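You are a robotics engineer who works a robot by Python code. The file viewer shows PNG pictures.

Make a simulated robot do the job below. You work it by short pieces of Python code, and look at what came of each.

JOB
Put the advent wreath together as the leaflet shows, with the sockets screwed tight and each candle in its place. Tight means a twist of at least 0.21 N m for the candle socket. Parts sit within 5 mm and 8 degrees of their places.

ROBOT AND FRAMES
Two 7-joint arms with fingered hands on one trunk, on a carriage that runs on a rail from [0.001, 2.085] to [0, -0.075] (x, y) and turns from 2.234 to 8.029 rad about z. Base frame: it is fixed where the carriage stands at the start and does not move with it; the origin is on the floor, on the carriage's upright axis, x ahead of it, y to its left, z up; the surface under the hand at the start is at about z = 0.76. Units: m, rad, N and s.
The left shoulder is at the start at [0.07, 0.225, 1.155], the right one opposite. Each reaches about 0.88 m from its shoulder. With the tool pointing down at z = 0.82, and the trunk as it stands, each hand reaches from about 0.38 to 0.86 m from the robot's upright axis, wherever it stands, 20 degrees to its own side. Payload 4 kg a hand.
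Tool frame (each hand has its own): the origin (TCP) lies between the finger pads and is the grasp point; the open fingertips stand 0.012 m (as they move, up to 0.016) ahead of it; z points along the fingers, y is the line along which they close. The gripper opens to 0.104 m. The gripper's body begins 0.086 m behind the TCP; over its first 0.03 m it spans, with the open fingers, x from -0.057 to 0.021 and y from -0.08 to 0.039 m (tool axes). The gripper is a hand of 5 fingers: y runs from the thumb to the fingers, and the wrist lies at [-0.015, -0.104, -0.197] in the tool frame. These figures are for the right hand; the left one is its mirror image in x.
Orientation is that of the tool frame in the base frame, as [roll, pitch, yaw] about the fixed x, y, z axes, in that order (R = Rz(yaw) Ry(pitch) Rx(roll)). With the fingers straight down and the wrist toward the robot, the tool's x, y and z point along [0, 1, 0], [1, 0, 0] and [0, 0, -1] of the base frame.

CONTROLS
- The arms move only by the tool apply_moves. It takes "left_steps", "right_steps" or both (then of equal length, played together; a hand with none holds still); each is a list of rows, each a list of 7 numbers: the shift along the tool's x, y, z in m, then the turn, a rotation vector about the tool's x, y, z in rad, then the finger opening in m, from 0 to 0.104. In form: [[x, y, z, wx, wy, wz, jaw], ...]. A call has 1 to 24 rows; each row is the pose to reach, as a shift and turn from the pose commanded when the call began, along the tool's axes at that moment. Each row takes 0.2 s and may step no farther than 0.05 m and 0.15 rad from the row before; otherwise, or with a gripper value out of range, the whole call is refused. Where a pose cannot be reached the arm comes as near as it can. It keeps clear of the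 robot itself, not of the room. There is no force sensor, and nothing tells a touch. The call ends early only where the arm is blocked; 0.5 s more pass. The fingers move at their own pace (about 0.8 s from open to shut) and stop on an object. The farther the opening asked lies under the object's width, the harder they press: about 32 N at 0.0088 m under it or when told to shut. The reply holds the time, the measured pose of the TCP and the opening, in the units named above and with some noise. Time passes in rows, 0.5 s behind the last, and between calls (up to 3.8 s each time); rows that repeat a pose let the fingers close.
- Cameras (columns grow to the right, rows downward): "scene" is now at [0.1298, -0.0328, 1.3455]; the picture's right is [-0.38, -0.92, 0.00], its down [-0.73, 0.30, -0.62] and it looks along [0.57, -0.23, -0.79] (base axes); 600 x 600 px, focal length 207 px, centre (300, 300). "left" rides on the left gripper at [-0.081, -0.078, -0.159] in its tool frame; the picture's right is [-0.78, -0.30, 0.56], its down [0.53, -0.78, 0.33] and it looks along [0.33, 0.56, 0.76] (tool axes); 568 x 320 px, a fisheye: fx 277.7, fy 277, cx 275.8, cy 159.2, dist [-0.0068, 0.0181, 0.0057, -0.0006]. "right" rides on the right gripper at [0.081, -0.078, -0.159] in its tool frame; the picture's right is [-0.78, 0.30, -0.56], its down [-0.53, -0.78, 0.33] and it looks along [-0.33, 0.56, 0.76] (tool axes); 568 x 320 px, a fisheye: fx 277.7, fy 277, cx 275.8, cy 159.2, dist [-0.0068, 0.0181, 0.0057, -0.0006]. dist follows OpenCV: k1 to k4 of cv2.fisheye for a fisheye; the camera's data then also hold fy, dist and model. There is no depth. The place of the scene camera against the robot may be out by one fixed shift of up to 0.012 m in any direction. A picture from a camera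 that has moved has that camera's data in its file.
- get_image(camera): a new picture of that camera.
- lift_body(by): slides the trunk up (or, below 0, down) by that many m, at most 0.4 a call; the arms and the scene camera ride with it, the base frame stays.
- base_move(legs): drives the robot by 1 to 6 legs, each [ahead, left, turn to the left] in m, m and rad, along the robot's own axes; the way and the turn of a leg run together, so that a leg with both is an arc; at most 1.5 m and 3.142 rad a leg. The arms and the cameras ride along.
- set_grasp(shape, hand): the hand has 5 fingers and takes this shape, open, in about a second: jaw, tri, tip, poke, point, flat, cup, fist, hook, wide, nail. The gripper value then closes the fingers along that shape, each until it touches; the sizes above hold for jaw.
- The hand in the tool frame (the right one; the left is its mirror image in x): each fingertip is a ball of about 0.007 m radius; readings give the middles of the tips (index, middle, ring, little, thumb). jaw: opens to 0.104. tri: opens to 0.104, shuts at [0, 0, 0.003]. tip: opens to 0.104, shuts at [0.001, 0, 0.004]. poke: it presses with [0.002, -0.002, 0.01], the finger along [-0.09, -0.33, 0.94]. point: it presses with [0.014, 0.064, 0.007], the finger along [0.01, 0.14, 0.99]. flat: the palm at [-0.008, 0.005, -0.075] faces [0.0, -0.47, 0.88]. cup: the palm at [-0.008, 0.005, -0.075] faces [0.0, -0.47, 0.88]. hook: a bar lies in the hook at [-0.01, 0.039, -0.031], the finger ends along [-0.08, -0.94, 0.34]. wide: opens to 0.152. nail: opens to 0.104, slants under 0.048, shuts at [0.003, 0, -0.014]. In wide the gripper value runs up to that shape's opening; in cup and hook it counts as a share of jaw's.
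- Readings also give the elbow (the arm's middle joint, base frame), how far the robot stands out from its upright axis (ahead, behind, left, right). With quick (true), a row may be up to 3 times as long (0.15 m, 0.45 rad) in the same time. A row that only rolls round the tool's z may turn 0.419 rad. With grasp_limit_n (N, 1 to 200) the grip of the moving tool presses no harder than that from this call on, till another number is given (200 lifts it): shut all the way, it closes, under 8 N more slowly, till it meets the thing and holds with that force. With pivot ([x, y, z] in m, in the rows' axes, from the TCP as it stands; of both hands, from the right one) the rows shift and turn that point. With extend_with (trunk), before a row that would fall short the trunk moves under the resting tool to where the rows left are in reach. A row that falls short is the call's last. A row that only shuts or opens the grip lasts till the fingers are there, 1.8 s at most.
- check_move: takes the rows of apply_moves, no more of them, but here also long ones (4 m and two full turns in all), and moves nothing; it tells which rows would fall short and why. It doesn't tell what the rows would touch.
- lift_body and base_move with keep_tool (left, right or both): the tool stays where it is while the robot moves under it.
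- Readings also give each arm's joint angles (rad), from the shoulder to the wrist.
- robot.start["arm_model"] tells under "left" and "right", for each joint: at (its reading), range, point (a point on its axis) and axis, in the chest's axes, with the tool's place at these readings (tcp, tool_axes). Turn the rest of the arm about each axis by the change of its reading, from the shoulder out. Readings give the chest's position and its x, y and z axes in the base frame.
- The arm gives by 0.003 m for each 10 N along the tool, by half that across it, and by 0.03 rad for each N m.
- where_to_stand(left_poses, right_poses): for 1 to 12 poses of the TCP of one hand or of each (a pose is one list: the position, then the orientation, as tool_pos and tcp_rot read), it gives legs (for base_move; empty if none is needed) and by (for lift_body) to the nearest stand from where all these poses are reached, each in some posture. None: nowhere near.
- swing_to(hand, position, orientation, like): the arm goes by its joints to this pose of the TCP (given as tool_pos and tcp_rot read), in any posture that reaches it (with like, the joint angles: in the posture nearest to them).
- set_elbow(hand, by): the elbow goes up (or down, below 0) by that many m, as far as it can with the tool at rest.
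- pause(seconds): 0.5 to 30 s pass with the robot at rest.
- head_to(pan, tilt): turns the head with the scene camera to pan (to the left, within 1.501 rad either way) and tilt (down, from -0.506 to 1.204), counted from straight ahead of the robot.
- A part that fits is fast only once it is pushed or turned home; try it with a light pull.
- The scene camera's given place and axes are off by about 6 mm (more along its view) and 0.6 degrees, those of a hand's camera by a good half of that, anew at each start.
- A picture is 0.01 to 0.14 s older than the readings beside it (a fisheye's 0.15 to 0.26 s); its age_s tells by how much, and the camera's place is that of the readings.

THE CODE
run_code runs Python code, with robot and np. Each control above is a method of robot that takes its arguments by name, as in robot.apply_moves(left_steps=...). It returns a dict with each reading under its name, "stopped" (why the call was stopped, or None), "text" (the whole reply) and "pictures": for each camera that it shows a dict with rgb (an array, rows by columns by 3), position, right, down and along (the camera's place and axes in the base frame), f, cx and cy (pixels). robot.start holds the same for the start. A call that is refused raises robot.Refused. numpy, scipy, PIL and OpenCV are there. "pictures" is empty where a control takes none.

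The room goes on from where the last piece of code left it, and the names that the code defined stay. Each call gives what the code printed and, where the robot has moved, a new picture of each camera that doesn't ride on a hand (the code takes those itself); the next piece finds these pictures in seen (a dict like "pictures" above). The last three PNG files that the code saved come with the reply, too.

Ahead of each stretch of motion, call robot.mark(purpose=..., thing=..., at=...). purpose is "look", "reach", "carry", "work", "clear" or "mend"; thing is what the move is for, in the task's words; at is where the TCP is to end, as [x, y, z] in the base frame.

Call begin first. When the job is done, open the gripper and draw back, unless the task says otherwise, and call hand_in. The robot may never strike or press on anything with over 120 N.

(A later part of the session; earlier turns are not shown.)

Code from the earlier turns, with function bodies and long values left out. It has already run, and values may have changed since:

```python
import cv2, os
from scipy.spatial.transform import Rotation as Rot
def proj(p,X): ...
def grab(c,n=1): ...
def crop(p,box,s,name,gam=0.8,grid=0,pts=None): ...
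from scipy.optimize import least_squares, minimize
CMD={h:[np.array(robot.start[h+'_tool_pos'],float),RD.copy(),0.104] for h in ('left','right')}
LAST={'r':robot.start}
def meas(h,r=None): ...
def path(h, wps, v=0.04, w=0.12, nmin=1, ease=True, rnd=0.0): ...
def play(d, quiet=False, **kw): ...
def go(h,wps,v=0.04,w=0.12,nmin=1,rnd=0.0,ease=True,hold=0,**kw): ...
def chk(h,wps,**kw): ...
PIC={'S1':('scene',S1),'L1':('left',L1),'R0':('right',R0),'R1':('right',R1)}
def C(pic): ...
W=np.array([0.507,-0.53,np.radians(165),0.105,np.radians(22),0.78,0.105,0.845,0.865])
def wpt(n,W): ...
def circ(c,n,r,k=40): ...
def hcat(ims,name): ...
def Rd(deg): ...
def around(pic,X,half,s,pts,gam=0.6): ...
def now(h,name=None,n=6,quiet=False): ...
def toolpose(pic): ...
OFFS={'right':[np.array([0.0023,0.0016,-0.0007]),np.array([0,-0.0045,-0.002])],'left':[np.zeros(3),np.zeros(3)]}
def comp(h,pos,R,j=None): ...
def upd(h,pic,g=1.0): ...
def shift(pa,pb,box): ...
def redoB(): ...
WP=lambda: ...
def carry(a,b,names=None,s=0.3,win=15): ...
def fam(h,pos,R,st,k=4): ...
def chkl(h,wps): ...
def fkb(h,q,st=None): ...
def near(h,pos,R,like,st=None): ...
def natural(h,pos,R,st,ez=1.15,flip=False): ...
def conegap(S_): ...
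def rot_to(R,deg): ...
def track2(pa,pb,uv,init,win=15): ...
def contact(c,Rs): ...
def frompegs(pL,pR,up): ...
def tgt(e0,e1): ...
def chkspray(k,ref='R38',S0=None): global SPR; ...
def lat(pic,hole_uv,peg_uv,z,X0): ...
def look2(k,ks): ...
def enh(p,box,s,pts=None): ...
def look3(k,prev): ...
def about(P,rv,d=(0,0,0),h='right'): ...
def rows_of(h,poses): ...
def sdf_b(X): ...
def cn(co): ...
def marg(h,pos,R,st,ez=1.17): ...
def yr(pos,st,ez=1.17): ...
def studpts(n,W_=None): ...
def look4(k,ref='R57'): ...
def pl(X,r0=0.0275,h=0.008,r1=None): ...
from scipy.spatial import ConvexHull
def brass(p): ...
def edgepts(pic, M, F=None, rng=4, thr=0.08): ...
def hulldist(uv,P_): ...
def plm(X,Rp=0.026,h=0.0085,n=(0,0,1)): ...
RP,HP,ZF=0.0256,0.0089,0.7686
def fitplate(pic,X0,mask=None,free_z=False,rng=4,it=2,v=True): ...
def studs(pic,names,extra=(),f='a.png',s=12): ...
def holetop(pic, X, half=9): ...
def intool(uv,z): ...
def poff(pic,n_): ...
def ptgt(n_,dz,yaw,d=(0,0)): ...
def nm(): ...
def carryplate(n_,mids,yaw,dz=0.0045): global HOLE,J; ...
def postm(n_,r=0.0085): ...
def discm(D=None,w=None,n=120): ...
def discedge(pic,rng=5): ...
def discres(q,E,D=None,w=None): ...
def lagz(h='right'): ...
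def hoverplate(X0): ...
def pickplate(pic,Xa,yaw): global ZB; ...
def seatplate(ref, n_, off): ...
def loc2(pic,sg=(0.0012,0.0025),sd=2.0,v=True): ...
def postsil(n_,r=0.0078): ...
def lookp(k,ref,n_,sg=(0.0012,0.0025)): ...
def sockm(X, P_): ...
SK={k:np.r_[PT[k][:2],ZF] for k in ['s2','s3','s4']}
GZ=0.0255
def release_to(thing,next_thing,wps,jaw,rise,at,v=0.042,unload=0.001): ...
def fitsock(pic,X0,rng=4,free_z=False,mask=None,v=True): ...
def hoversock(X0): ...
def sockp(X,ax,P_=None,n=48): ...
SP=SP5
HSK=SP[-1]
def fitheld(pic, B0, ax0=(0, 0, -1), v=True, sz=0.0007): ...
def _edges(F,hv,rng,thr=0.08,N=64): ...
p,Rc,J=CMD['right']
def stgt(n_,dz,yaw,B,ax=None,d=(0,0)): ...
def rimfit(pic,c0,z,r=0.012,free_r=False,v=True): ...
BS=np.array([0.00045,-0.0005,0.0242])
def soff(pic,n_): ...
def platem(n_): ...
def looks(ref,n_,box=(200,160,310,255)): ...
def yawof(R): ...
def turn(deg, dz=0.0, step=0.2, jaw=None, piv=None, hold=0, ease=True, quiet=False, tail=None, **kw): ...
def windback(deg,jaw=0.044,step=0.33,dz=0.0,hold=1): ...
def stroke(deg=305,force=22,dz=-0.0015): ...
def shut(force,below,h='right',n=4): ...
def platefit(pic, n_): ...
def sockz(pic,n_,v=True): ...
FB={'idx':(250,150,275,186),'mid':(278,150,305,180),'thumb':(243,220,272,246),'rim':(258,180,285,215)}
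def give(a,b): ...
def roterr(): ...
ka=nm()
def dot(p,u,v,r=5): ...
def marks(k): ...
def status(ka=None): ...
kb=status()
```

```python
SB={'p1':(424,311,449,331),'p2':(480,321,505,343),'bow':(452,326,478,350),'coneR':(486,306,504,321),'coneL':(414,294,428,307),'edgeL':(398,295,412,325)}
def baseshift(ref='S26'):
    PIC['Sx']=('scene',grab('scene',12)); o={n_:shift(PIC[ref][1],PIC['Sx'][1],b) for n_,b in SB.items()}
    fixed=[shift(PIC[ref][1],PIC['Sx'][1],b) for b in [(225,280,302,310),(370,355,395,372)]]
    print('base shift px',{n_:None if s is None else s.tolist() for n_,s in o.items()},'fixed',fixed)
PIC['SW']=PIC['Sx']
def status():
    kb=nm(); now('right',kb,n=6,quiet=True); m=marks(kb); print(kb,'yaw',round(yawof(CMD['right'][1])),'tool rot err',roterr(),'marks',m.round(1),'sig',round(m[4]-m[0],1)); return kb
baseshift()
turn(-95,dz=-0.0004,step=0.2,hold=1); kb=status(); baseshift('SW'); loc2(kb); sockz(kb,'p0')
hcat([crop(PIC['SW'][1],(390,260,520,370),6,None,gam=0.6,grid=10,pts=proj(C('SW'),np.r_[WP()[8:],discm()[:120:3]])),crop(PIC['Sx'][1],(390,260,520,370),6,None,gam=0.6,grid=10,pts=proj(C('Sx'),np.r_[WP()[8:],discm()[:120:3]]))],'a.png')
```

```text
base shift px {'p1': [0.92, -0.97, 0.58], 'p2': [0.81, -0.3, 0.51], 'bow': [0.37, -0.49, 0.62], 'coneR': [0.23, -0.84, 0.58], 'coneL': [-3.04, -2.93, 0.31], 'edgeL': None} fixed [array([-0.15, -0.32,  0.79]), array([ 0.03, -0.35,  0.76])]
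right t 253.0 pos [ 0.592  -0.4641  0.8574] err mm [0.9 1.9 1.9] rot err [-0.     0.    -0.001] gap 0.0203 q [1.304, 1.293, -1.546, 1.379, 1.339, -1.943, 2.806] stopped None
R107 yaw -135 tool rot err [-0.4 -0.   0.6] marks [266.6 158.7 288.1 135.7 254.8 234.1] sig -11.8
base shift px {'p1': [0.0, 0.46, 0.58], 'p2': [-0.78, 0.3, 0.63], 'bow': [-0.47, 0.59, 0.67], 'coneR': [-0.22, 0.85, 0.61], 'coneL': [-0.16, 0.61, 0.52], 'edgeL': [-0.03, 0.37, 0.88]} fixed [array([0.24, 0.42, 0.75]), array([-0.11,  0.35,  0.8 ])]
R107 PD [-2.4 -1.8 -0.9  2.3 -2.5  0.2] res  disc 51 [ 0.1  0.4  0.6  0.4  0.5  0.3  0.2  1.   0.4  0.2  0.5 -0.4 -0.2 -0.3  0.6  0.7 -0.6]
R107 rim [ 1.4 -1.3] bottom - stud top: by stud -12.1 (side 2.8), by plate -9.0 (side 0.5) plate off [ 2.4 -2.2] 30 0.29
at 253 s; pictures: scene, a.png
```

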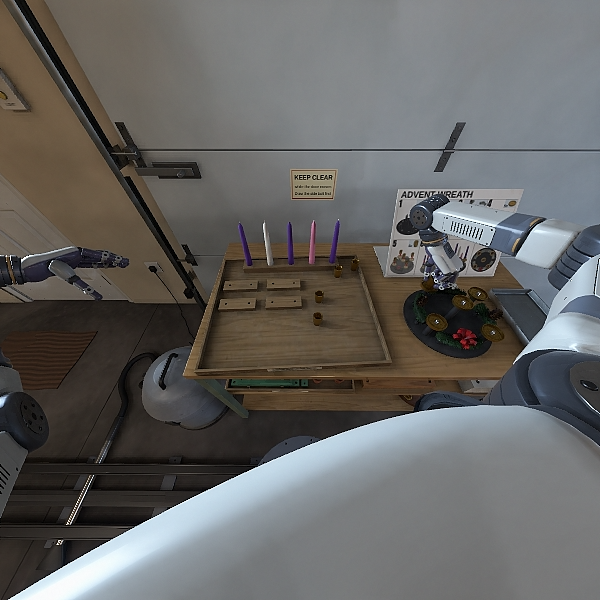

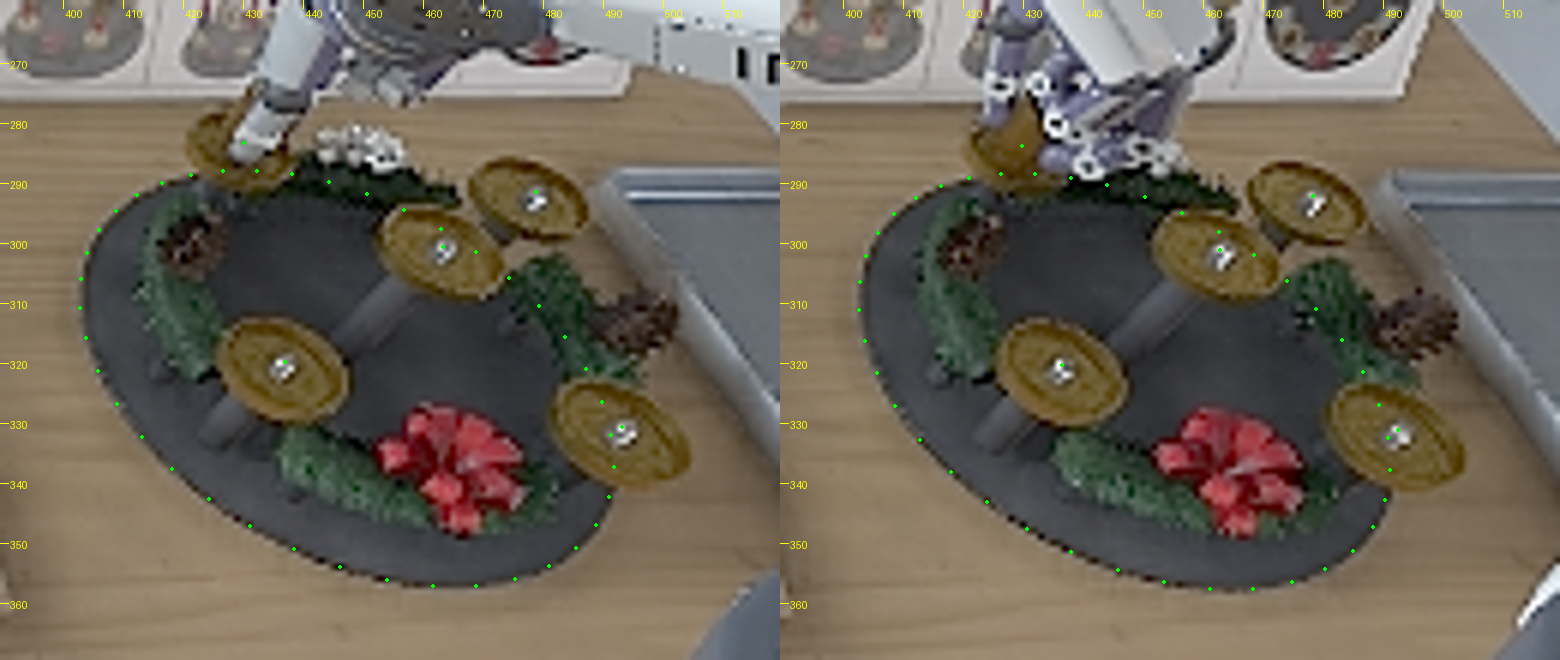

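```python
windback(295,dz=0.0)
k=nm(); now('right',k,n=8); carry('R101',k,win=17); loc2(k); sockz(k,'p0'); kw=k
shut(22,0.024); ka=status()
turn(-150,dz=-0.0005,step=0.2,hold=1); kb=status(); loc2(kb); sockz(kb,'p0')
hcat([crop(PIC[x][1],(200,160,310,255),5,None,gam=0.6,grid=10) for x in ('R103',kw,kb)],'a.png')
```

```text
right t 258.3 pos [ 0.5928 -0.4659  0.8548] err mm [ 1.3 -0.5 -0.7] rot err [ 0.     0.001 -0.   ] gap 0.0449 q [1.496, 1.223, -1.857, 0.932, 2.023, -1.866, -2.735] stopped None
right R108 tool [ 0.5919 -0.4658  0.8547] err mm [ 0.4 -0.4 -0.8] rot [ 0.0001 -0.0003 -0.0003]
R108 PD [-0.2  0.7  1.9  0.9  2.5 -1.1] res [[0.1, -0.0], [-0.3, 0.4], [0.2, -0.3]] disc 30 [ 0.7  0.2  0.   0.5 -0.2  0.3  0.1  0.1  0.2  0.2]
R108 rim [ 0.5 -0.4] bottom - stud top: by stud -10.9 (side 0.0), by plate -10.1 (side 0.8) plate off [-0.4 -0.9] 24 0.22
right t 261.0 pos [ 0.5931 -0.4659  0.8545] err mm [ 1.6 -0.5 -1. ] rot err [ 0.     0.001 -0.   ] gap 0.0205 q [1.496, 1.225, -1.857, 0.935, 2.021, -1.864, -2.731] stopped None
[[0.0094, 0.0164, 0.0033], [-0.0097, 0.0162, 0.0027]] [-0.0001, -0.0188, 0.0036]
R109 yaw 160 tool rot err [-0.6 -0.   0.1] marks [265.6 157.6 287.3 134.3 254.2 233.2] sig -11.4
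right t 264.4 pos [ 0.5919 -0.4656  0.8542] err mm [-0.5  0.7 -0.8] rot err [ 0.    -0.     0.001] gap 0.021 q [1.246, 1.84, -1.658, 1.803, 1.368, -0.529, 0.3] stopped None
R110 yaw 10 tool rot err [-0.4  0.  -0.7] marks [265.7 157.3 287.3 134.3 253.1 232.7] sig -12.6
R110 PD [ 1.1  0.3  0.8  0.2  1.2 -0.7] res  disc 27 [-0.   0.3  0.1 -0.3 -0.   1.  -0.  -0.1 -1.2]
R110 rim [ 1.  -0.2] bottom - stud top: by stud -7.9 (side 0.7), by plate -8.7 (side 1.2) plate off [0.8 0.1] 15 0.21
at 264 s; pictures: scene, a.png
```

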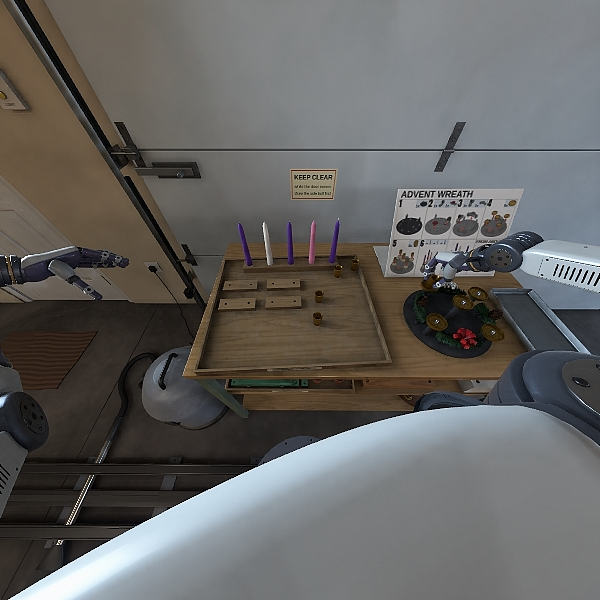

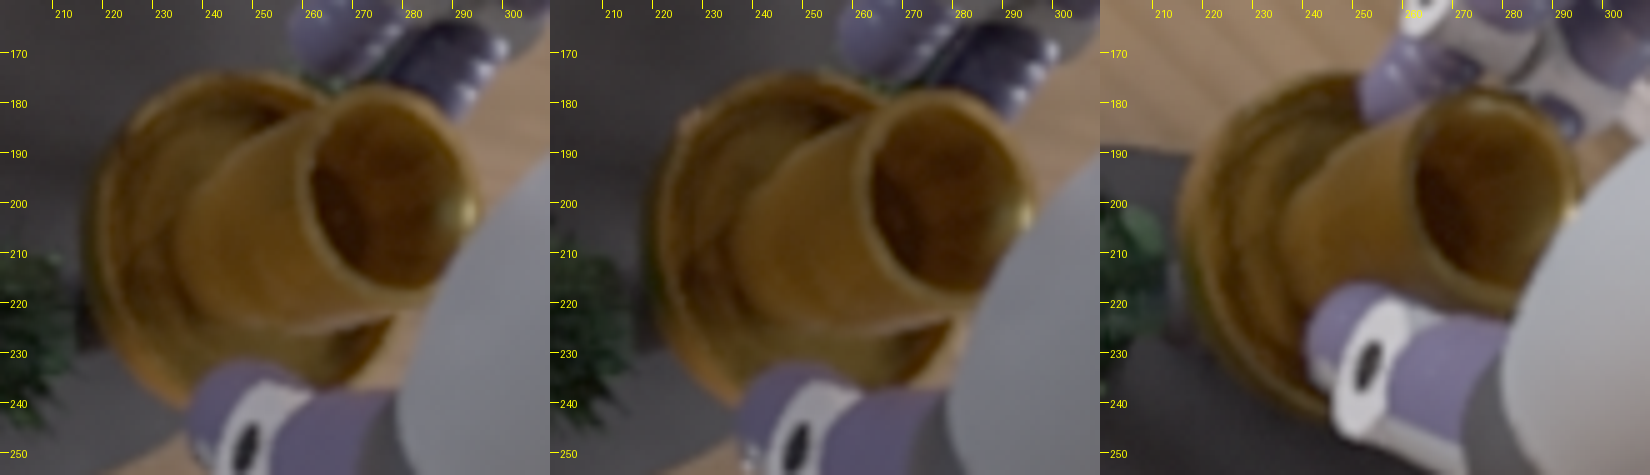

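```python
turn(-145,dz=-0.0005,step=0.2,hold=1); kb=status(); baseshift('SW'); loc2(kb); sockz(kb,'p0')
hcat([crop(PIC[x][1],(130,20,350,280),4,None,gam=0.6,grid=20) for x in ('R107',kb)],'a.png')
```

```text
right t 267.7 pos [ 0.5871 -0.4628  0.854 ] err mm [-4.   3.2 -0.5] rot err [-0.001  0.007  0.004] gap 0.0168 q [1.354, 1.293, -1.618, 1.389, 1.361, -1.93, 2.817] stopped None
R111 yaw -135 tool rot err [-5.6 -4.  -4.4] marks [265.3 157.9 286.9 135.  251.3 237.5] sig -13.9
base shift px {'p1': [-0.05, 0.11, 0.83], 'p2': [-0.79, 0.15, 0.76], 'bow': [-0.45, 0.26, 0.71], 'coneR': [-0.92, 0.14, 0.57], 'coneL': [-0.14, 0.41, 0.53], 'edgeL': [-0.01, 0.25, 0.9]} fixed [array([0.25, 0.26, 0.81]), array([-0.07,  0.17,  0.9 ])]
R111 PD [-0.3  0.1 -0.4  0.3 -0.5  0.4] res  disc 54 [ 0.5  0.4  0.8  0.3 -0.  -0.  -3.8 -0.3  0.5  0.2  0.   0.1  0.1  2.   1.3  0.1 -0.  -0.2]
R111 rim [ 2.2 -0.3] bottom - stud top: by stud -6.7 (side 1.3), by plate -6.4 (side 0.6) plate off [0.2 0.7] 41 0.3
at 268 s; pictures: scene, a.png
```

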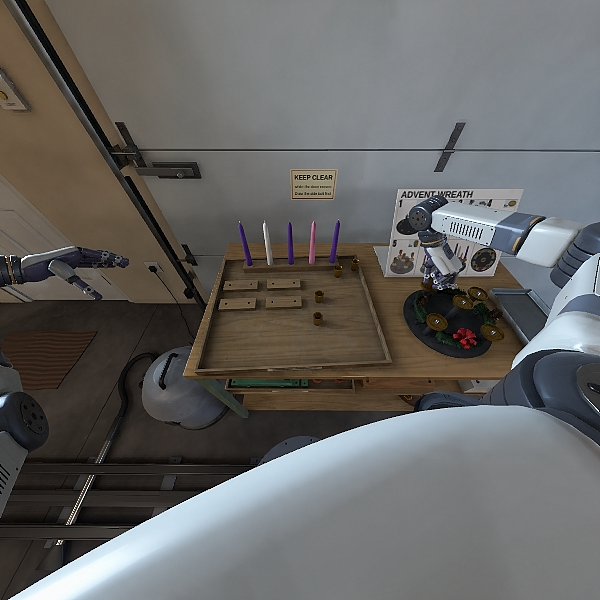

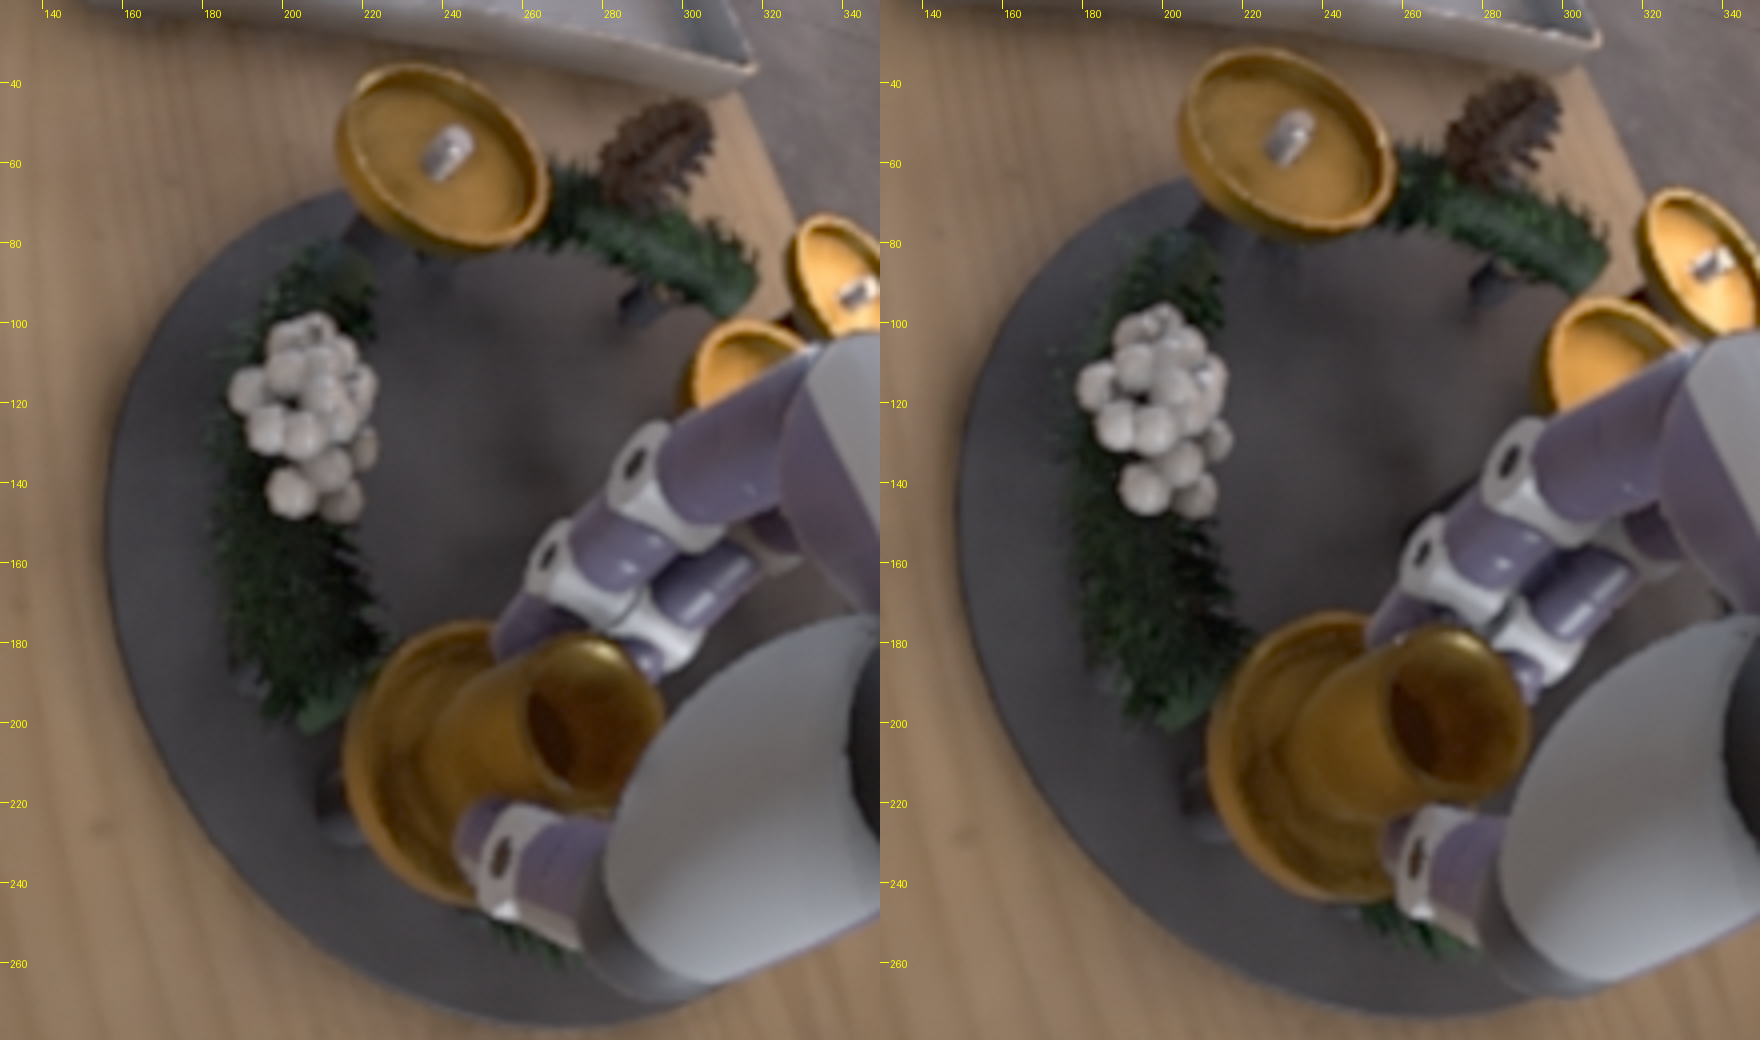

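```python
print(LAST['r']['right_fingertips'])
windback(70,dz=0.0)
kw=nm(); now('right',kw,n=6)
shut(32,0.024); ka=status()
def marks(k):
    p=PIC[k][1]; G=np.asarray(p['rgb'],float).mean(2); G=cv2.GaussianBlur(G,(0,0),1.5)-cv2.GaussianBlur(G,(0,0),4)
    y,x=np.unravel_index(G[226:244,248:272].argmin(),(18,24)); y2,x2=np.unravel_index(G[150:166,257:274].argmin(),(16,17))
    return np.r_[dot(p,257+x2,150+y2),dot(p,287.5,134.5),dot(p,248+x,226+y,6.5)]
print('R111',marks('R111').round(1))
turn(-22,step=0.13,hold=1,ease=False); kb=status(); print(LAST['r']['right_fingertips'])
turn(-33,step=0.15,hold=1,ease=False); kc=status(); print(LAST['r']['right_fingertips']); baseshift('SW')
hcat([crop(PIC[x][1],(200,130,330,265),4,None,gam=0.6,grid=10) for x in (ka,kb,kc)],'a.png')
```

```text
[[0.0102, 0.0162, 0.0036], [-0.0087, 0.0126, 0.002], [-0.0258, -0.0034, -0.0655], [-0.0361, -0.0046, -0.0701], [-0.0075, -0.0161, 0.001]]
right t 270.3 pos [ 0.5911 -0.4673  0.8542] err mm [-0.5 -0.7 -0.3] rot err [-0.003  0.002  0.008] gap 0.0445 q [1.299, 1.59, -1.632, 1.883, 0.841, -1.459, 1.953] stopped None
right R112 tool [ 0.5905 -0.4667  0.8542] err mm [-1.1 -0.1 -0.3] rot [-0.0021  0.0025  0.0076]
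right t 272.6 pos [ 0.591  -0.4656  0.8546] err mm [-0.6  1.   0.1] rot err [-0.002  0.002  0.003] gap 0.0186 q [1.299, 1.588, -1.634, 1.883, 0.843, -1.461, 1.957] stopped None
[[0.0093, 0.0179, 0.0039], [-0.0095, 0.0145, 0.0027]] [0.0017, -0.0193, 0.0025]
R113 yaw -65 tool rot err [-0.6 -3.  -2.7] marks [265.4 158.1 287.2 134.8 254.4 232.4] sig -10.9
R111 [265.3 157.9 286.9 135.  263.5 234.5]
right t 273.9 pos [ 0.5931 -0.4644  0.8538] err mm [ 1.7  2.1 -0.7] rot err [-0.    -0.004  0.006] gap 0.0165 q [1.293, 1.477, -1.595, 1.765, 0.967, -1.676, 2.241] stopped None
R114 yaw -87 tool rot err [-0.6  4.  -5.6] marks [255.5 154.2 285.9 135.8 263.5 234.4] sig 8.0
[[0.0104, 0.0161, 0.0041], [-0.015, 0.0124, 0.0026], [-0.0253, -0.0052, -0.0649], [-0.0372, -0.0062, -0.0697], [-0.0067, -0.0174, 0.0025]]
right t 275.2 pos [ 0.5862 -0.4652  0.8531] err mm [-5.   1.  -1.4] rot err [-0.001  0.006  0.003] gap 0.0146 q [1.306, 1.342, -1.578, 1.515, 1.225, -1.88, 2.639] stopped None
R115 yaw -120 tool rot err [-3.6 -5.  -2.6] marks [267.  159.8 289.1 136.  264.3 231.1] sig -2.6
[[0.0069, 0.0155, 0.0032], [-0.0093, 0.0077, 0.0005], [-0.0253, -0.0052, -0.0649], [-0.0372, -0.0062, -0.0697], [-0.0069, -0.0142, 0.0011]]
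base shift px {'p1': [-1.11, -0.01, 0.8], 'p2': [-1.87, 0.3, 0.66], 'bow': [-1.93, 0.01, 0.88], 'coneR': [-1.14, 0.78, 0.62], 'coneL': [-0.73, 0.1, 0.6], 'edgeL': [-0.75, 1.04, 0.8]} fixed [array([0.14, 0.85, 0.86]), array([-0.26,  0.52,  0.73])]
at 275 s; pictures: scene, a.png
```

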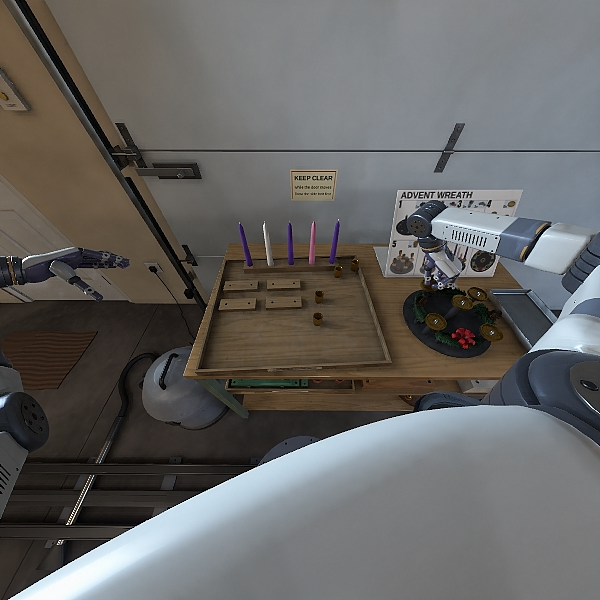

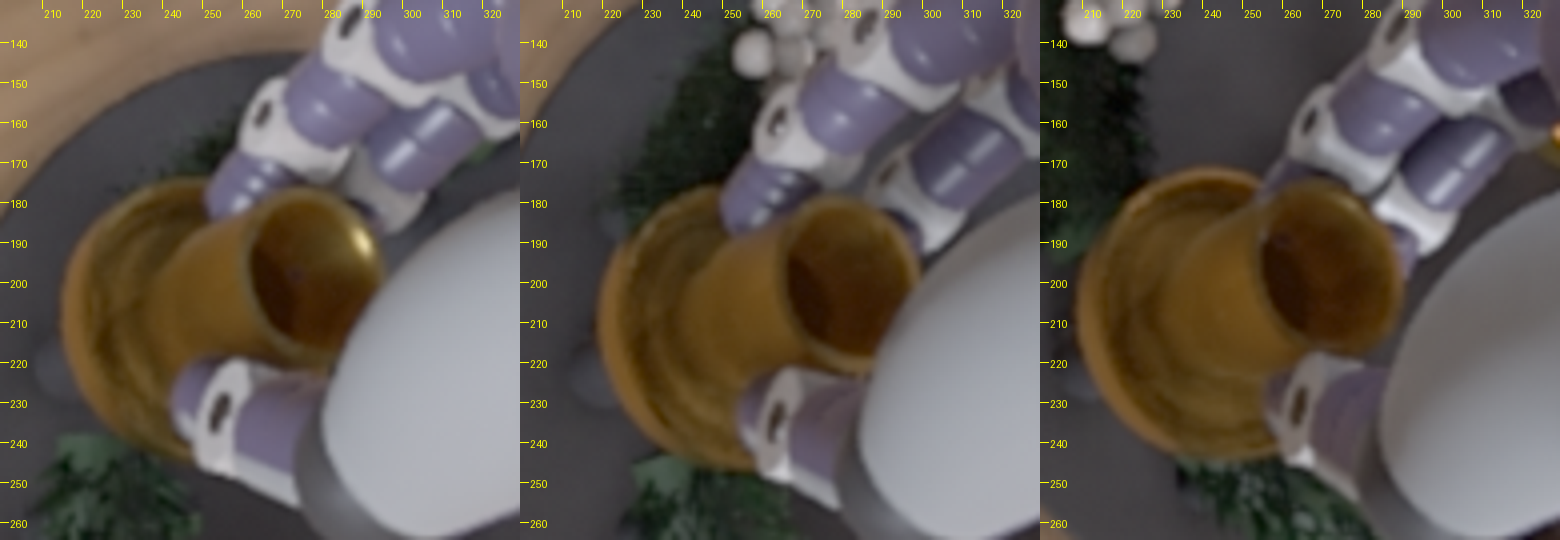

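```python
SK['s3']=np.array([0.4878,-0.0964,ZF]); g=SK['s3']+[0,0,GZ]
p,Rc,_=CMD['right']
robot.mark(purpose='clear',thing='candle socket',at=list(map(float,p+[0,0,0.06])))
wp=[(p+[0,0,0.055],Rc,0.05),([0.55,-0.33,0.92],Rd(-60),0.05),([0.50,-0.16,0.89],Rd(-5),0.048),(g+[0,0,0.07],Rd(15),0.046),(g+[0,0,0.04],Rd(15),0.046)]
r=chk('right',wp,v=0.04,w=0.14)
if 'every row' in r['text']:
    play({'right':[(p,Rc,0.048)]},quiet=True)
    ps=path('right',wp,v=0.042,w=0.145,rnd=0.7)
    robot.mark(purpose='reach',thing='candle socket',at=list(map(float,g)))
    play({'right':ps+[ps[-1]]})
    k,Xa=hoversock(SK['s3'])
```

```text
every row is in reach
right fingertips at the last pose, as now bent (base frame): [[0.502, -0.085, 0.83], [0.496, -0.105, 0.834], [0.489, -0.122, 0.899], [0.491, -0.134, 0.904], [0.475, -0.106, 0.833]]
right t 281.3 pos [ 0.4875 -0.0976  0.834 ] err mm [-0.3 -1.2 -0.1] rot err [ 0.002 -0.001 -0.002] gap 0.0472 q [1.319, 1.07, -1.791, 2.349, 0.501, -1.326, 1.616] stopped None
right R116 tool [ 0.487  -0.0963  0.8339] err mm [-0.8  0.1 -0.2] rot [ 0.0027 -0.0012 -0.0015]
R116 socket [ 0.4865 -0.0939  0.7686] n 48 med 0.39
at 281 s; pictures: scene, a.png
```

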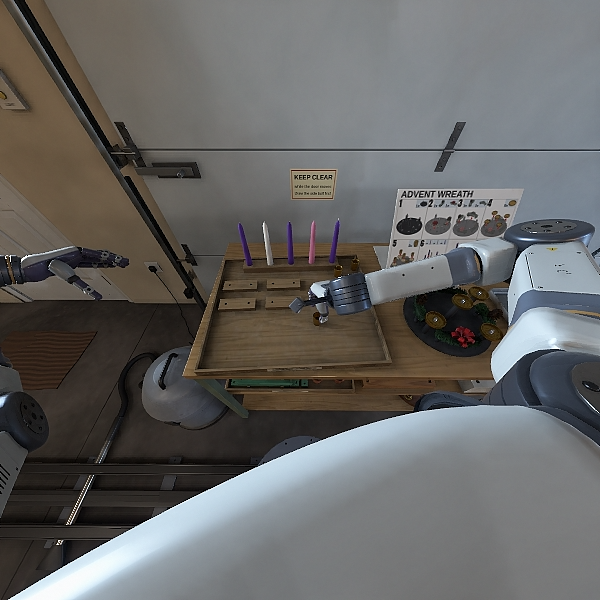

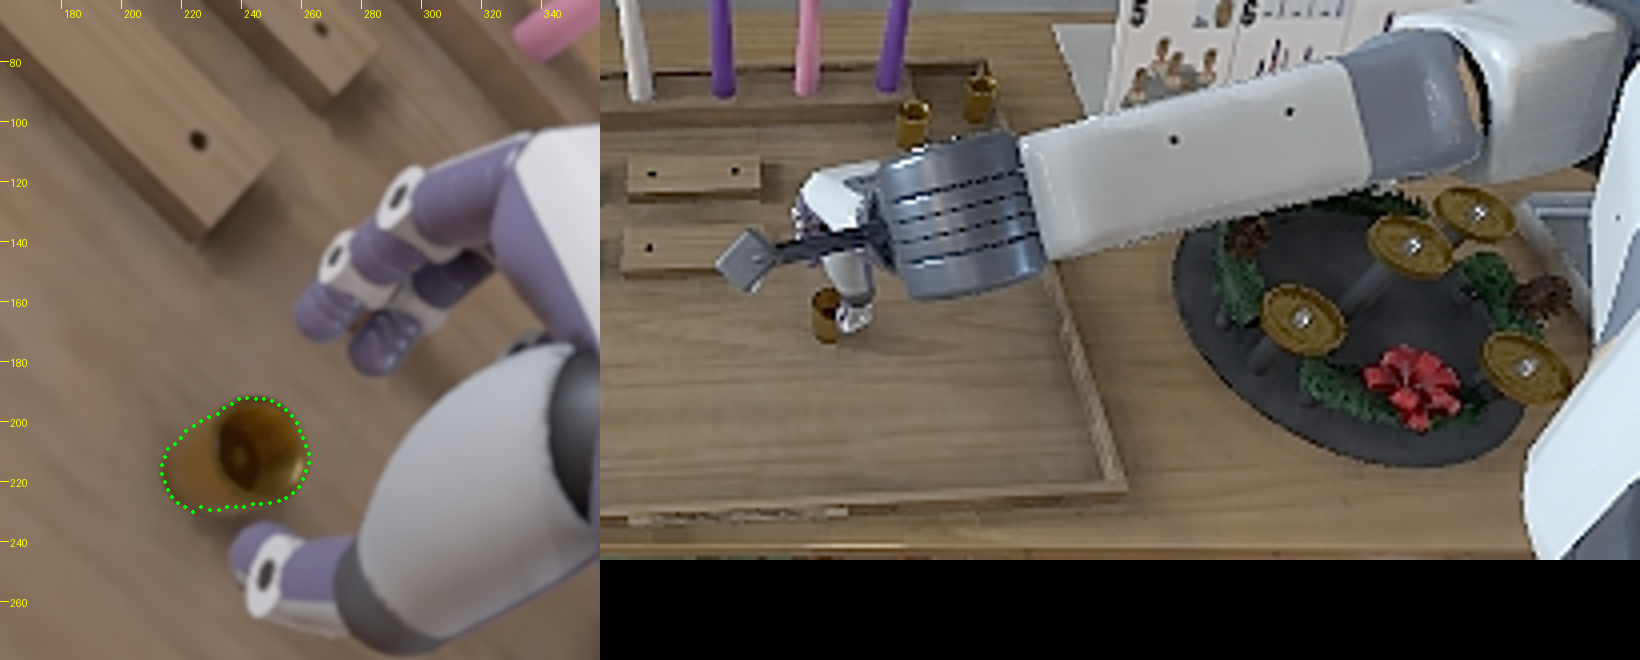

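```python
print(LAST['r']['right_fingertips'])
PIC['SW2']=PIC['Sx']
def platesil(pic,n_,w,rng=3):
    X=wpt(n_,w)-[0,0,0.0122]; return edgepts(pic,plm(X,RP,HP),rng=rng,thr=0.1)
def fitW_scene(pic,names,w0):
    w=w0.copy()
    for it in range(2):
        E={n_:platesil(pic,n_,w) for n_ in names}
        def f(x):
            w_=w.copy(); w_[:3]=x
            return np.concatenate([hulldist(proj(C(pic),plm(wpt(n_,w_)-[0,0,0.0122],RP+0.0005,HP)),e) for n_,e in E.items()])
        s=least_squares(f,w[:3],x_scale=[0.001,0.001,0.01],loss='cauchy',f_scale=0.4); w[:3]=s.x
    return w
wa=fitW_scene('SW',['p1','p2','p3','pc'],W); wb=fitW_scene('SW2',['p1','p2','p3','pc'],W)
print(W[:3],wa[:3],wb[:3]); W0=W.copy(); W=W.copy(); W[:3]+=wb[:3]-wa[:3]; print(W[:3],np.degrees(W[2]-W0[2]),[(wpt(n_,W)-wpt(n_,W0))[:2].round(4) for n_ in ['p0','p1','p2','p3','pc']])
def picksock(pic,Xa,yaw,force=22):
    upd('right',pic); Rg_=Rd(yaw); g=Xa+[0,0,GZ-0.0003]+Rg_@[-0.0003,0.0005,0]
    go('right',[comp('right',g,Rg_,CMD['right'][2])],v=0.014,hold=1)
    k1=nm(); now('right',k1,n=6); Xb,e=fitsock(k1,Xa); t,R=toolpose(k1); a=R.T@(Xb-t); print('in tool',a)
    if np.abs(a[:2]).max()>0.004: print('CHECK'); around(k1,Xb,60,6,sockm(Xb,SP)[::3]).save('a.png'); return None
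    c_,_=rimfit(k1,a,a[2]-HSK)
    shut(force,0.024); return k1,a
res=picksock(k,Xa,15)
k2=nm(); now('right',k2,n=6); B1,ax1,im0=fitheld(k2,np.r_[0.0005,-0.0005,res[1][2]]); rimfit(k2,B1,B1[2]-HSK); im0.save('a.png')
for n_ in ['p3','p2','p1']:
    S_=wpt(n_,W)
    for y0,y1 in [(170,-150),(160,-140),(150,-130),(140,-120)]:
        wps=[(CMD['right'][0]+[0,0,0.08],CMD['right'][1],J),([0.53,-0.33,0.91],Rd(90),J),(S_+[0,0,0.06],Rd(y0),J)]+[(S_+[0,0,0.02],Rd(y),J) for y in np.linspace(y0,y1,18)]
        print(n_,y0,y1,end=' '); r=chkl('right',wps)
        if 'every row' in r['text']: break
```

```text
[[0.0093, 0.0301, 0.004], [-0.0083, 0.0299, 0.0036], [-0.0247, -0.0074, -0.0547], [-0.0364, -0.0081, -0.0619], [-0.0002, -0.0307, 0.0027]]
[ 0.5046 -0.5175  2.9007] [ 0.5041 -0.5193  2.9136] [ 0.5077 -0.5202  2.876 ]
[ 0.5082 -0.5184  2.863 ] -2.1573508426570203 [array([ 0.0056, -0.0042]), array([0.0069, 0.001 ]), array([0.0017, 0.0024]), array([ 0.0003, -0.0028]), array([ 0.0036, -0.0009])]
offs [-0.8  0.1 -0.2] [ 0.0027 -0.0012 -0.0015]
right t 282.8 pos [ 0.4867 -0.094   0.7941] err mm [-1.1  0.2  0.1] rot err [ 0.004 -0.002  0.003] gap 0.0472 q [1.251, 1.03, -1.848, 2.279, 0.393, -1.271, 1.663] stopped None
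right R117 tool [ 0.4861 -0.0938  0.794 ] err mm [-1.7  0.4 -0. ] rot [ 0.004  -0.0012  0.0038]
R117 socket [ 0.4868 -0.0948  0.7686] n 41 med 0.26
in tool [-0.0012  0.0004  0.0254]
R117 rim [-0.72 -0.37] r 12.0 n 35 med 0.29
right t 285.0 pos [ 0.4869 -0.094   0.7943] err mm [-0.9  0.2  0.3] rot err [ 0.004 -0.002  0.003] gap 0.0184 q [1.251, 1.03, -1.847, 2.281, 0.391, -1.272, 1.663] stopped None
[[0.0085, 0.0142, 0.0038], [-0.0089, 0.0155, 0.0042]] [-0.0002, -0.0215, 0.0026]
right R118 tool [ 0.4864 -0.0938  0.7942] err mm [-1.4  0.4  0.2] rot [ 0.0041 -0.002   0.0037]
R118 held bottom [-1.7 -2.5 25.5] tilt deg [1.2 2. ] n 35 med 0.25
R118 rim [-1.47 -2.91] r 12.0 n 31 med 0.31
p3 170 -150 right hand would fall short: row 3, 4, 5, 17, 18, 19, 20, 21 (row 3: joint 6, 7 at its end (1 is at the shoulder); short by 0.028 m and 0.14 rad; another posture of the arm reaches the last pose; with extend_with the robot looks for a place from which the rows are in reach)
p3 160 -140 right hand would fall short: row 3, 4, 5, 17, 18, 19, 20, 21 (row 3: joint 6, 7 at its end (1 is at the shoulder); short by 0.016 m and 0.07 rad; another posture of the arm reaches the last pose; with extend_with the robot looks for a place from which the rows are in reach)
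p3 150 -130 right hand would fall short: row 3, 4, 18, 19, 20, 21 (row 3: joint 6, 7 at its end (1 is at the shoulder); short by 0.003 m and 0.017 rad; another posture of the arm reaches the last pose; with extend_with the robot looks for a place from which the rows are in reach)
p3 140 -120 every row is in reach
p2 170 -150 right hand would fall short: row 17, 18, 19, 20, 21 (row 17: joint 2, 5 at its end (1 is at the shoulder); short by 0.002 m and 0.209 rad; another posture of the arm reaches the last pose; with extend_with the robot looks for a place from which the rows are in reach)
p2 160 -140 every row is in reach
p1 170 -150 right hand would fall short: row 20, 21 (row 20: joint 3, 7 at its end (1 is at the shoulder); short by 0.001 m and 0.122 rad; another posture of the arm reaches the last pose; with extend_with the robot looks for a place from which the rows are in reach)
p1 160 -140 right hand would fall short: row 21 (row 21: joint 7 at its end (1 is at the shoulder); short by 0.0 m and 0.297 rad; another posture of the arm reaches the last pose; with extend_with the robot looks for a place from which the rows are in reach)
p1 150 -130 right hand would fall short: row 21 (row 21: joint 3, 7 at its end (1 is at the shoulder); short by 0.002 m and 0.105 rad; another posture of the arm reaches the last pose; with extend_with the robot looks for a place from which the rows are in reach)
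p1 140 -120 every row is in reach
at 285 s; pictures: scene, a.png
```

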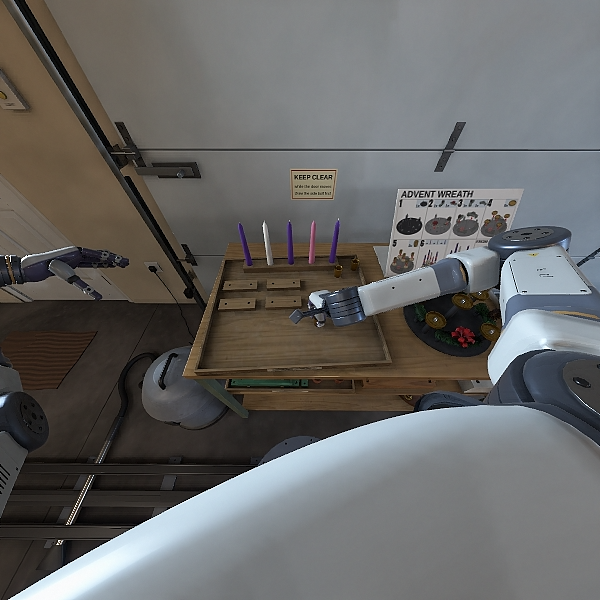

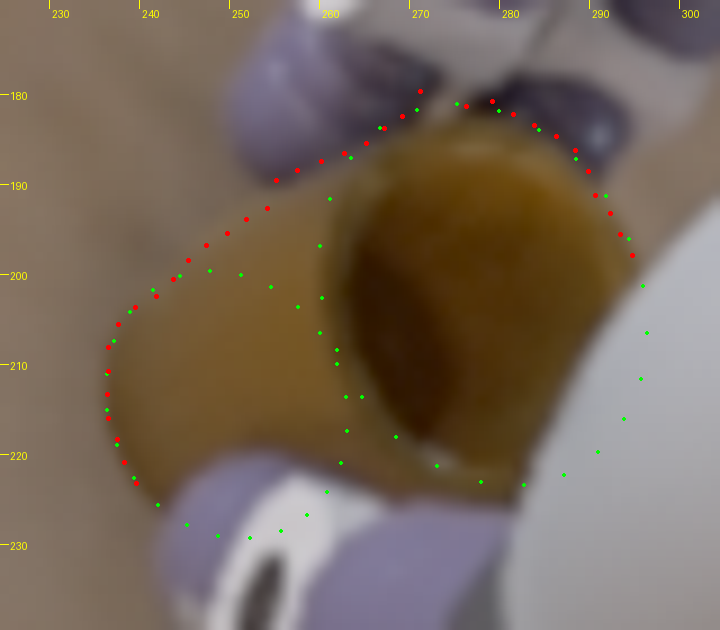

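```python
def carrysock(n_,mid,y0,pre,dz=0.005):
    global BS,J
    k1,a=pre; S_=wpt(n_,W); robot.mark(purpose='carry',thing='candle socket',at=list(map(float,S_+[0,0,0.024])))
    p,Rc,J=CMD['right']
    ps=path('right',[(p+[0,0,0.06],Rc,J)]+[(x,Rd(y),J) for x,y in mid],v=0.036,w=0.145,rnd=0.7)
    play({'right':ps},quiet=True); k=nm(); now('right',k,n=6,quiet=True); B2,ax2,im1=fitheld(k,np.r_[BS[:2],a[2]])
    c1,_=rimfit(k1,a,a[2]-HSK,v=False); c2,_=rimfit(k,B2,a[2]-HSK); B3=a[:2]+c2-c1; print('by rim',(B3*1000).round(1))
    BS=np.r_[(B2[:2]+B3)/2,a[2]]; print('BS',BS)
    OFFS['right'][0]=np.zeros(3); OFFS['right'][1]=np.zeros(3)
    go('right',[stgt(n_,0.045,y0-5,BS),stgt(n_,dz,y0,BS)],v=0.036,w=0.145,rnd=0.7,hold=1)
    k=nm(); now('right',k,n=10); print(k); im1.save('b.png')
    crop(PIC[k][1],(0,0,400,320),4,'a.png',gam=0.6,grid=20,pts=proj(C(k),np.r_[WP()[8:],discm()[:120:2],platem(n_)[60::2]])); return k
BS=np.array([-0.0018,-0.0023,0.0254])
k=carrysock('p2',[([0.45,-0.30,0.91],85)],160,res)
```

```text
R119 held bottom [-1.8 -2.8 25.4] tilt deg [0.1 2.9] n 34 med 0.25
R119 rim [-2.43 -2.09] r 12.0 n 31 med 0.24
by rim [-2.9 -1.4]
BS [-0.0024 -0.0021  0.0254]
right t 291.1 pos [ 0.4163 -0.5696  0.8696] err mm [-0.2 -0.3 -0.5] rot err [-0.002  0.001  0.002] gap 0.018 q [1.464, 1.815, -1.773, 1.473, 1.859, -1.874, -2.768] stopped None
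right R120 tool [ 0.4154 -0.5696  0.8695] err mm [-1.1 -0.3 -0.6] rot [-0.0012  0.0012  0.0018]
R120
at 291 s; pictures: scene, b.png, a.png
```

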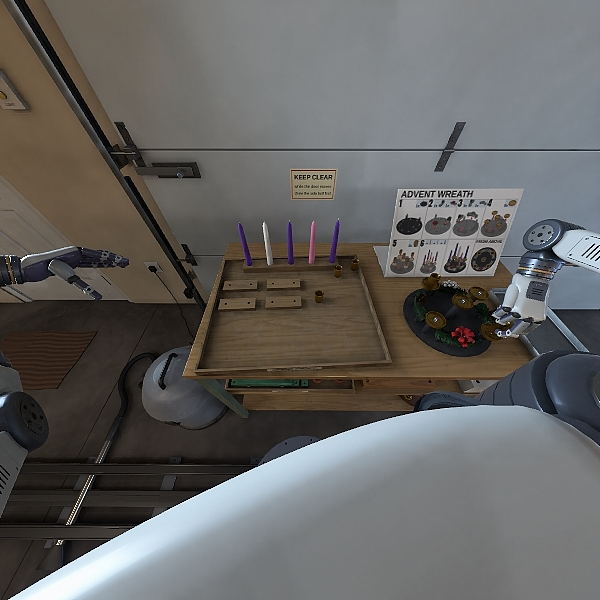

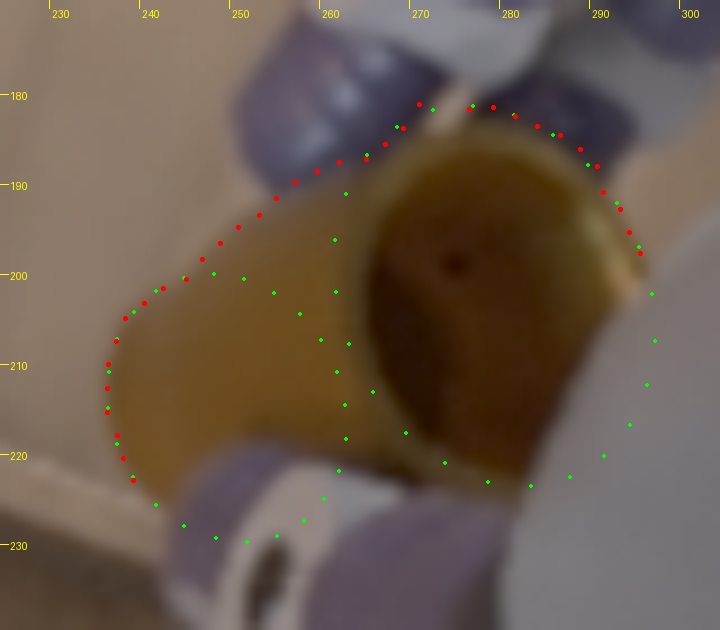

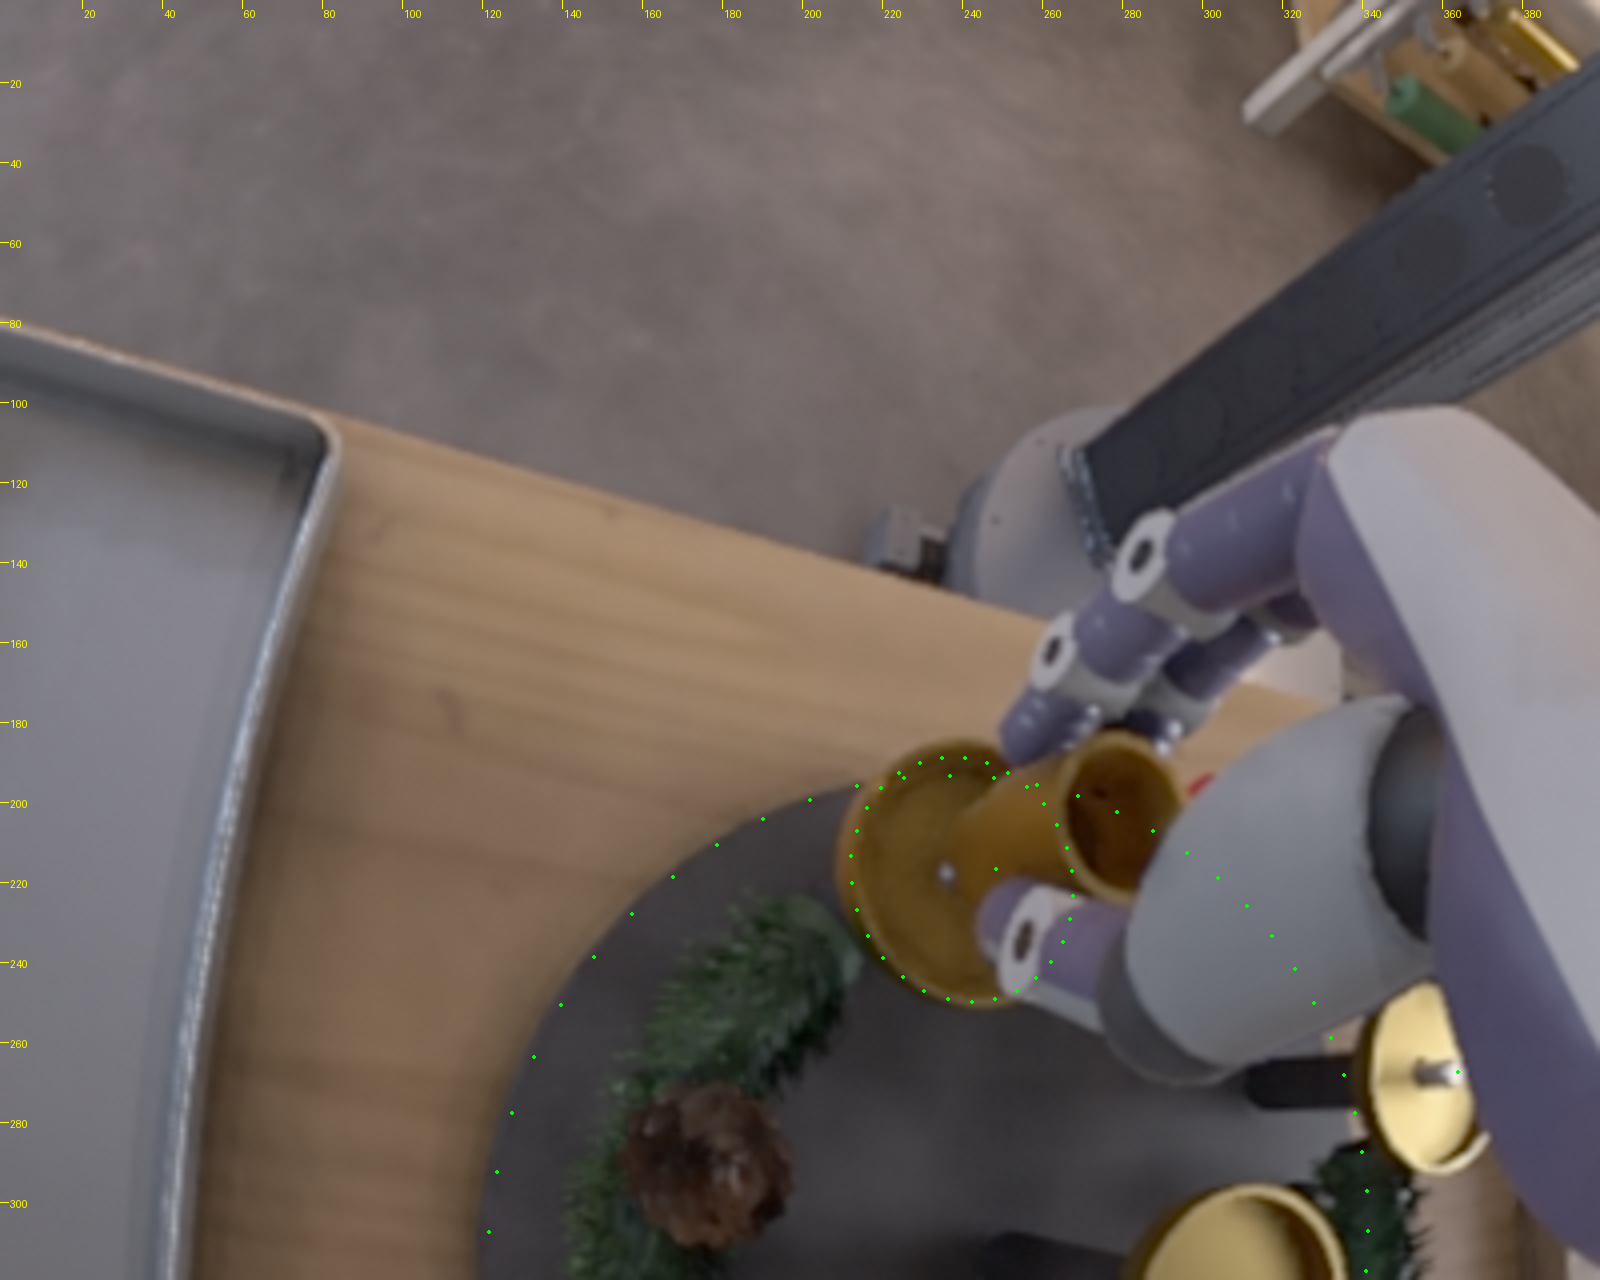

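```python
def platefit(pic,n_,show_=False):
    X=wpt(n_,W)-[0,0,0.0122]; q=C(pic); F=brass(q)
    for i in range(3):
        uv=proj(q,plm(X,0.0262,HP)); e=_edges(F,uv[ConvexHull(uv).vertices],5 if i==0 else 2.5,thr=0.1,N=90); e=e[(e[:,0]<248)&~((e[:,0]>240)&(e[:,1]>215)&(e[:,1]<243))]
        s=least_squares(lambda x:hulldist(proj(q,plm(np.r_[x,X[2]],0.0262,HP)),e),X[:2],x_scale=0.001,loss='cauchy',f_scale=0.5); X[:2]=s.x
    return (X,len(e),np.median(np.abs(s.fun)))+((e,) if show_ else ())
def byplate(pic,n_,B=None):
    B=BS if B is None else B
    X,n,m,e=platefit(pic,n_,True); t,R=toolpose(pic); d=t+R@B-X-[0,0,0.0122]
    print(pic,'socket - plate centre (mm)',(d*1000).round(1),'n',n,'med',round(m,2),'plate - model',((X-wpt(n_,W))[:2]*1000).round(1)); return d*1000,e
Wn=W; W=W0; byplate('R96','p0',np.array([0.00045,-0.0005,0.0242])); byplate('R97','p0',np.array([0.00045,-0.0005,0.0242])); W=Wn
BS=np.array([-0.0020,-0.0025,0.0254])
d,e=byplate('R120','p2'); soff('R120','p2')
B2,ax2,im1=fitheld('R120',BS); rimfit('R120',BS,BS[2]-HSK)
X,_,_=platefit('R120','p2')
hcat([crop(PIC['R96'][1],(200,172,280,257),9,None,gam=0.6,grid=10),crop(PIC['R120'][1],(200,172,280,257),9,None,gam=0.6,grid=10,pts=np.r_[e,proj(C('R120'),circ(X+[0,0,0.003],[0,0,1],0.004,16))])],'a.png')
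```

```text
R96 socket - plate centre (mm) [ 1.8 -0.   6. ] n 37 med 0.38 plate - model [-2.6  0.8]
R97 socket - plate centre (mm) [-0.7 -0.4 -3.6] n 36 med 0.42 plate - model [0.3 0.1]
R120 socket - plate centre (mm) [-1.3  2.3  4.4] n 46 med 0.47 plate - model [ 0.4 -3.2]
R120 socket bottom - stud top (mm) [-0.9 -0.8  4.4]
R120 held bottom [-3.3 -2.7 25.4] tilt deg [ 4.8 -1.9] n 21 med 0.72
R120 rim [-2.97 -1.64] r 12.0 n 32 med 0.22
at 291 s; pictures: a.png
```

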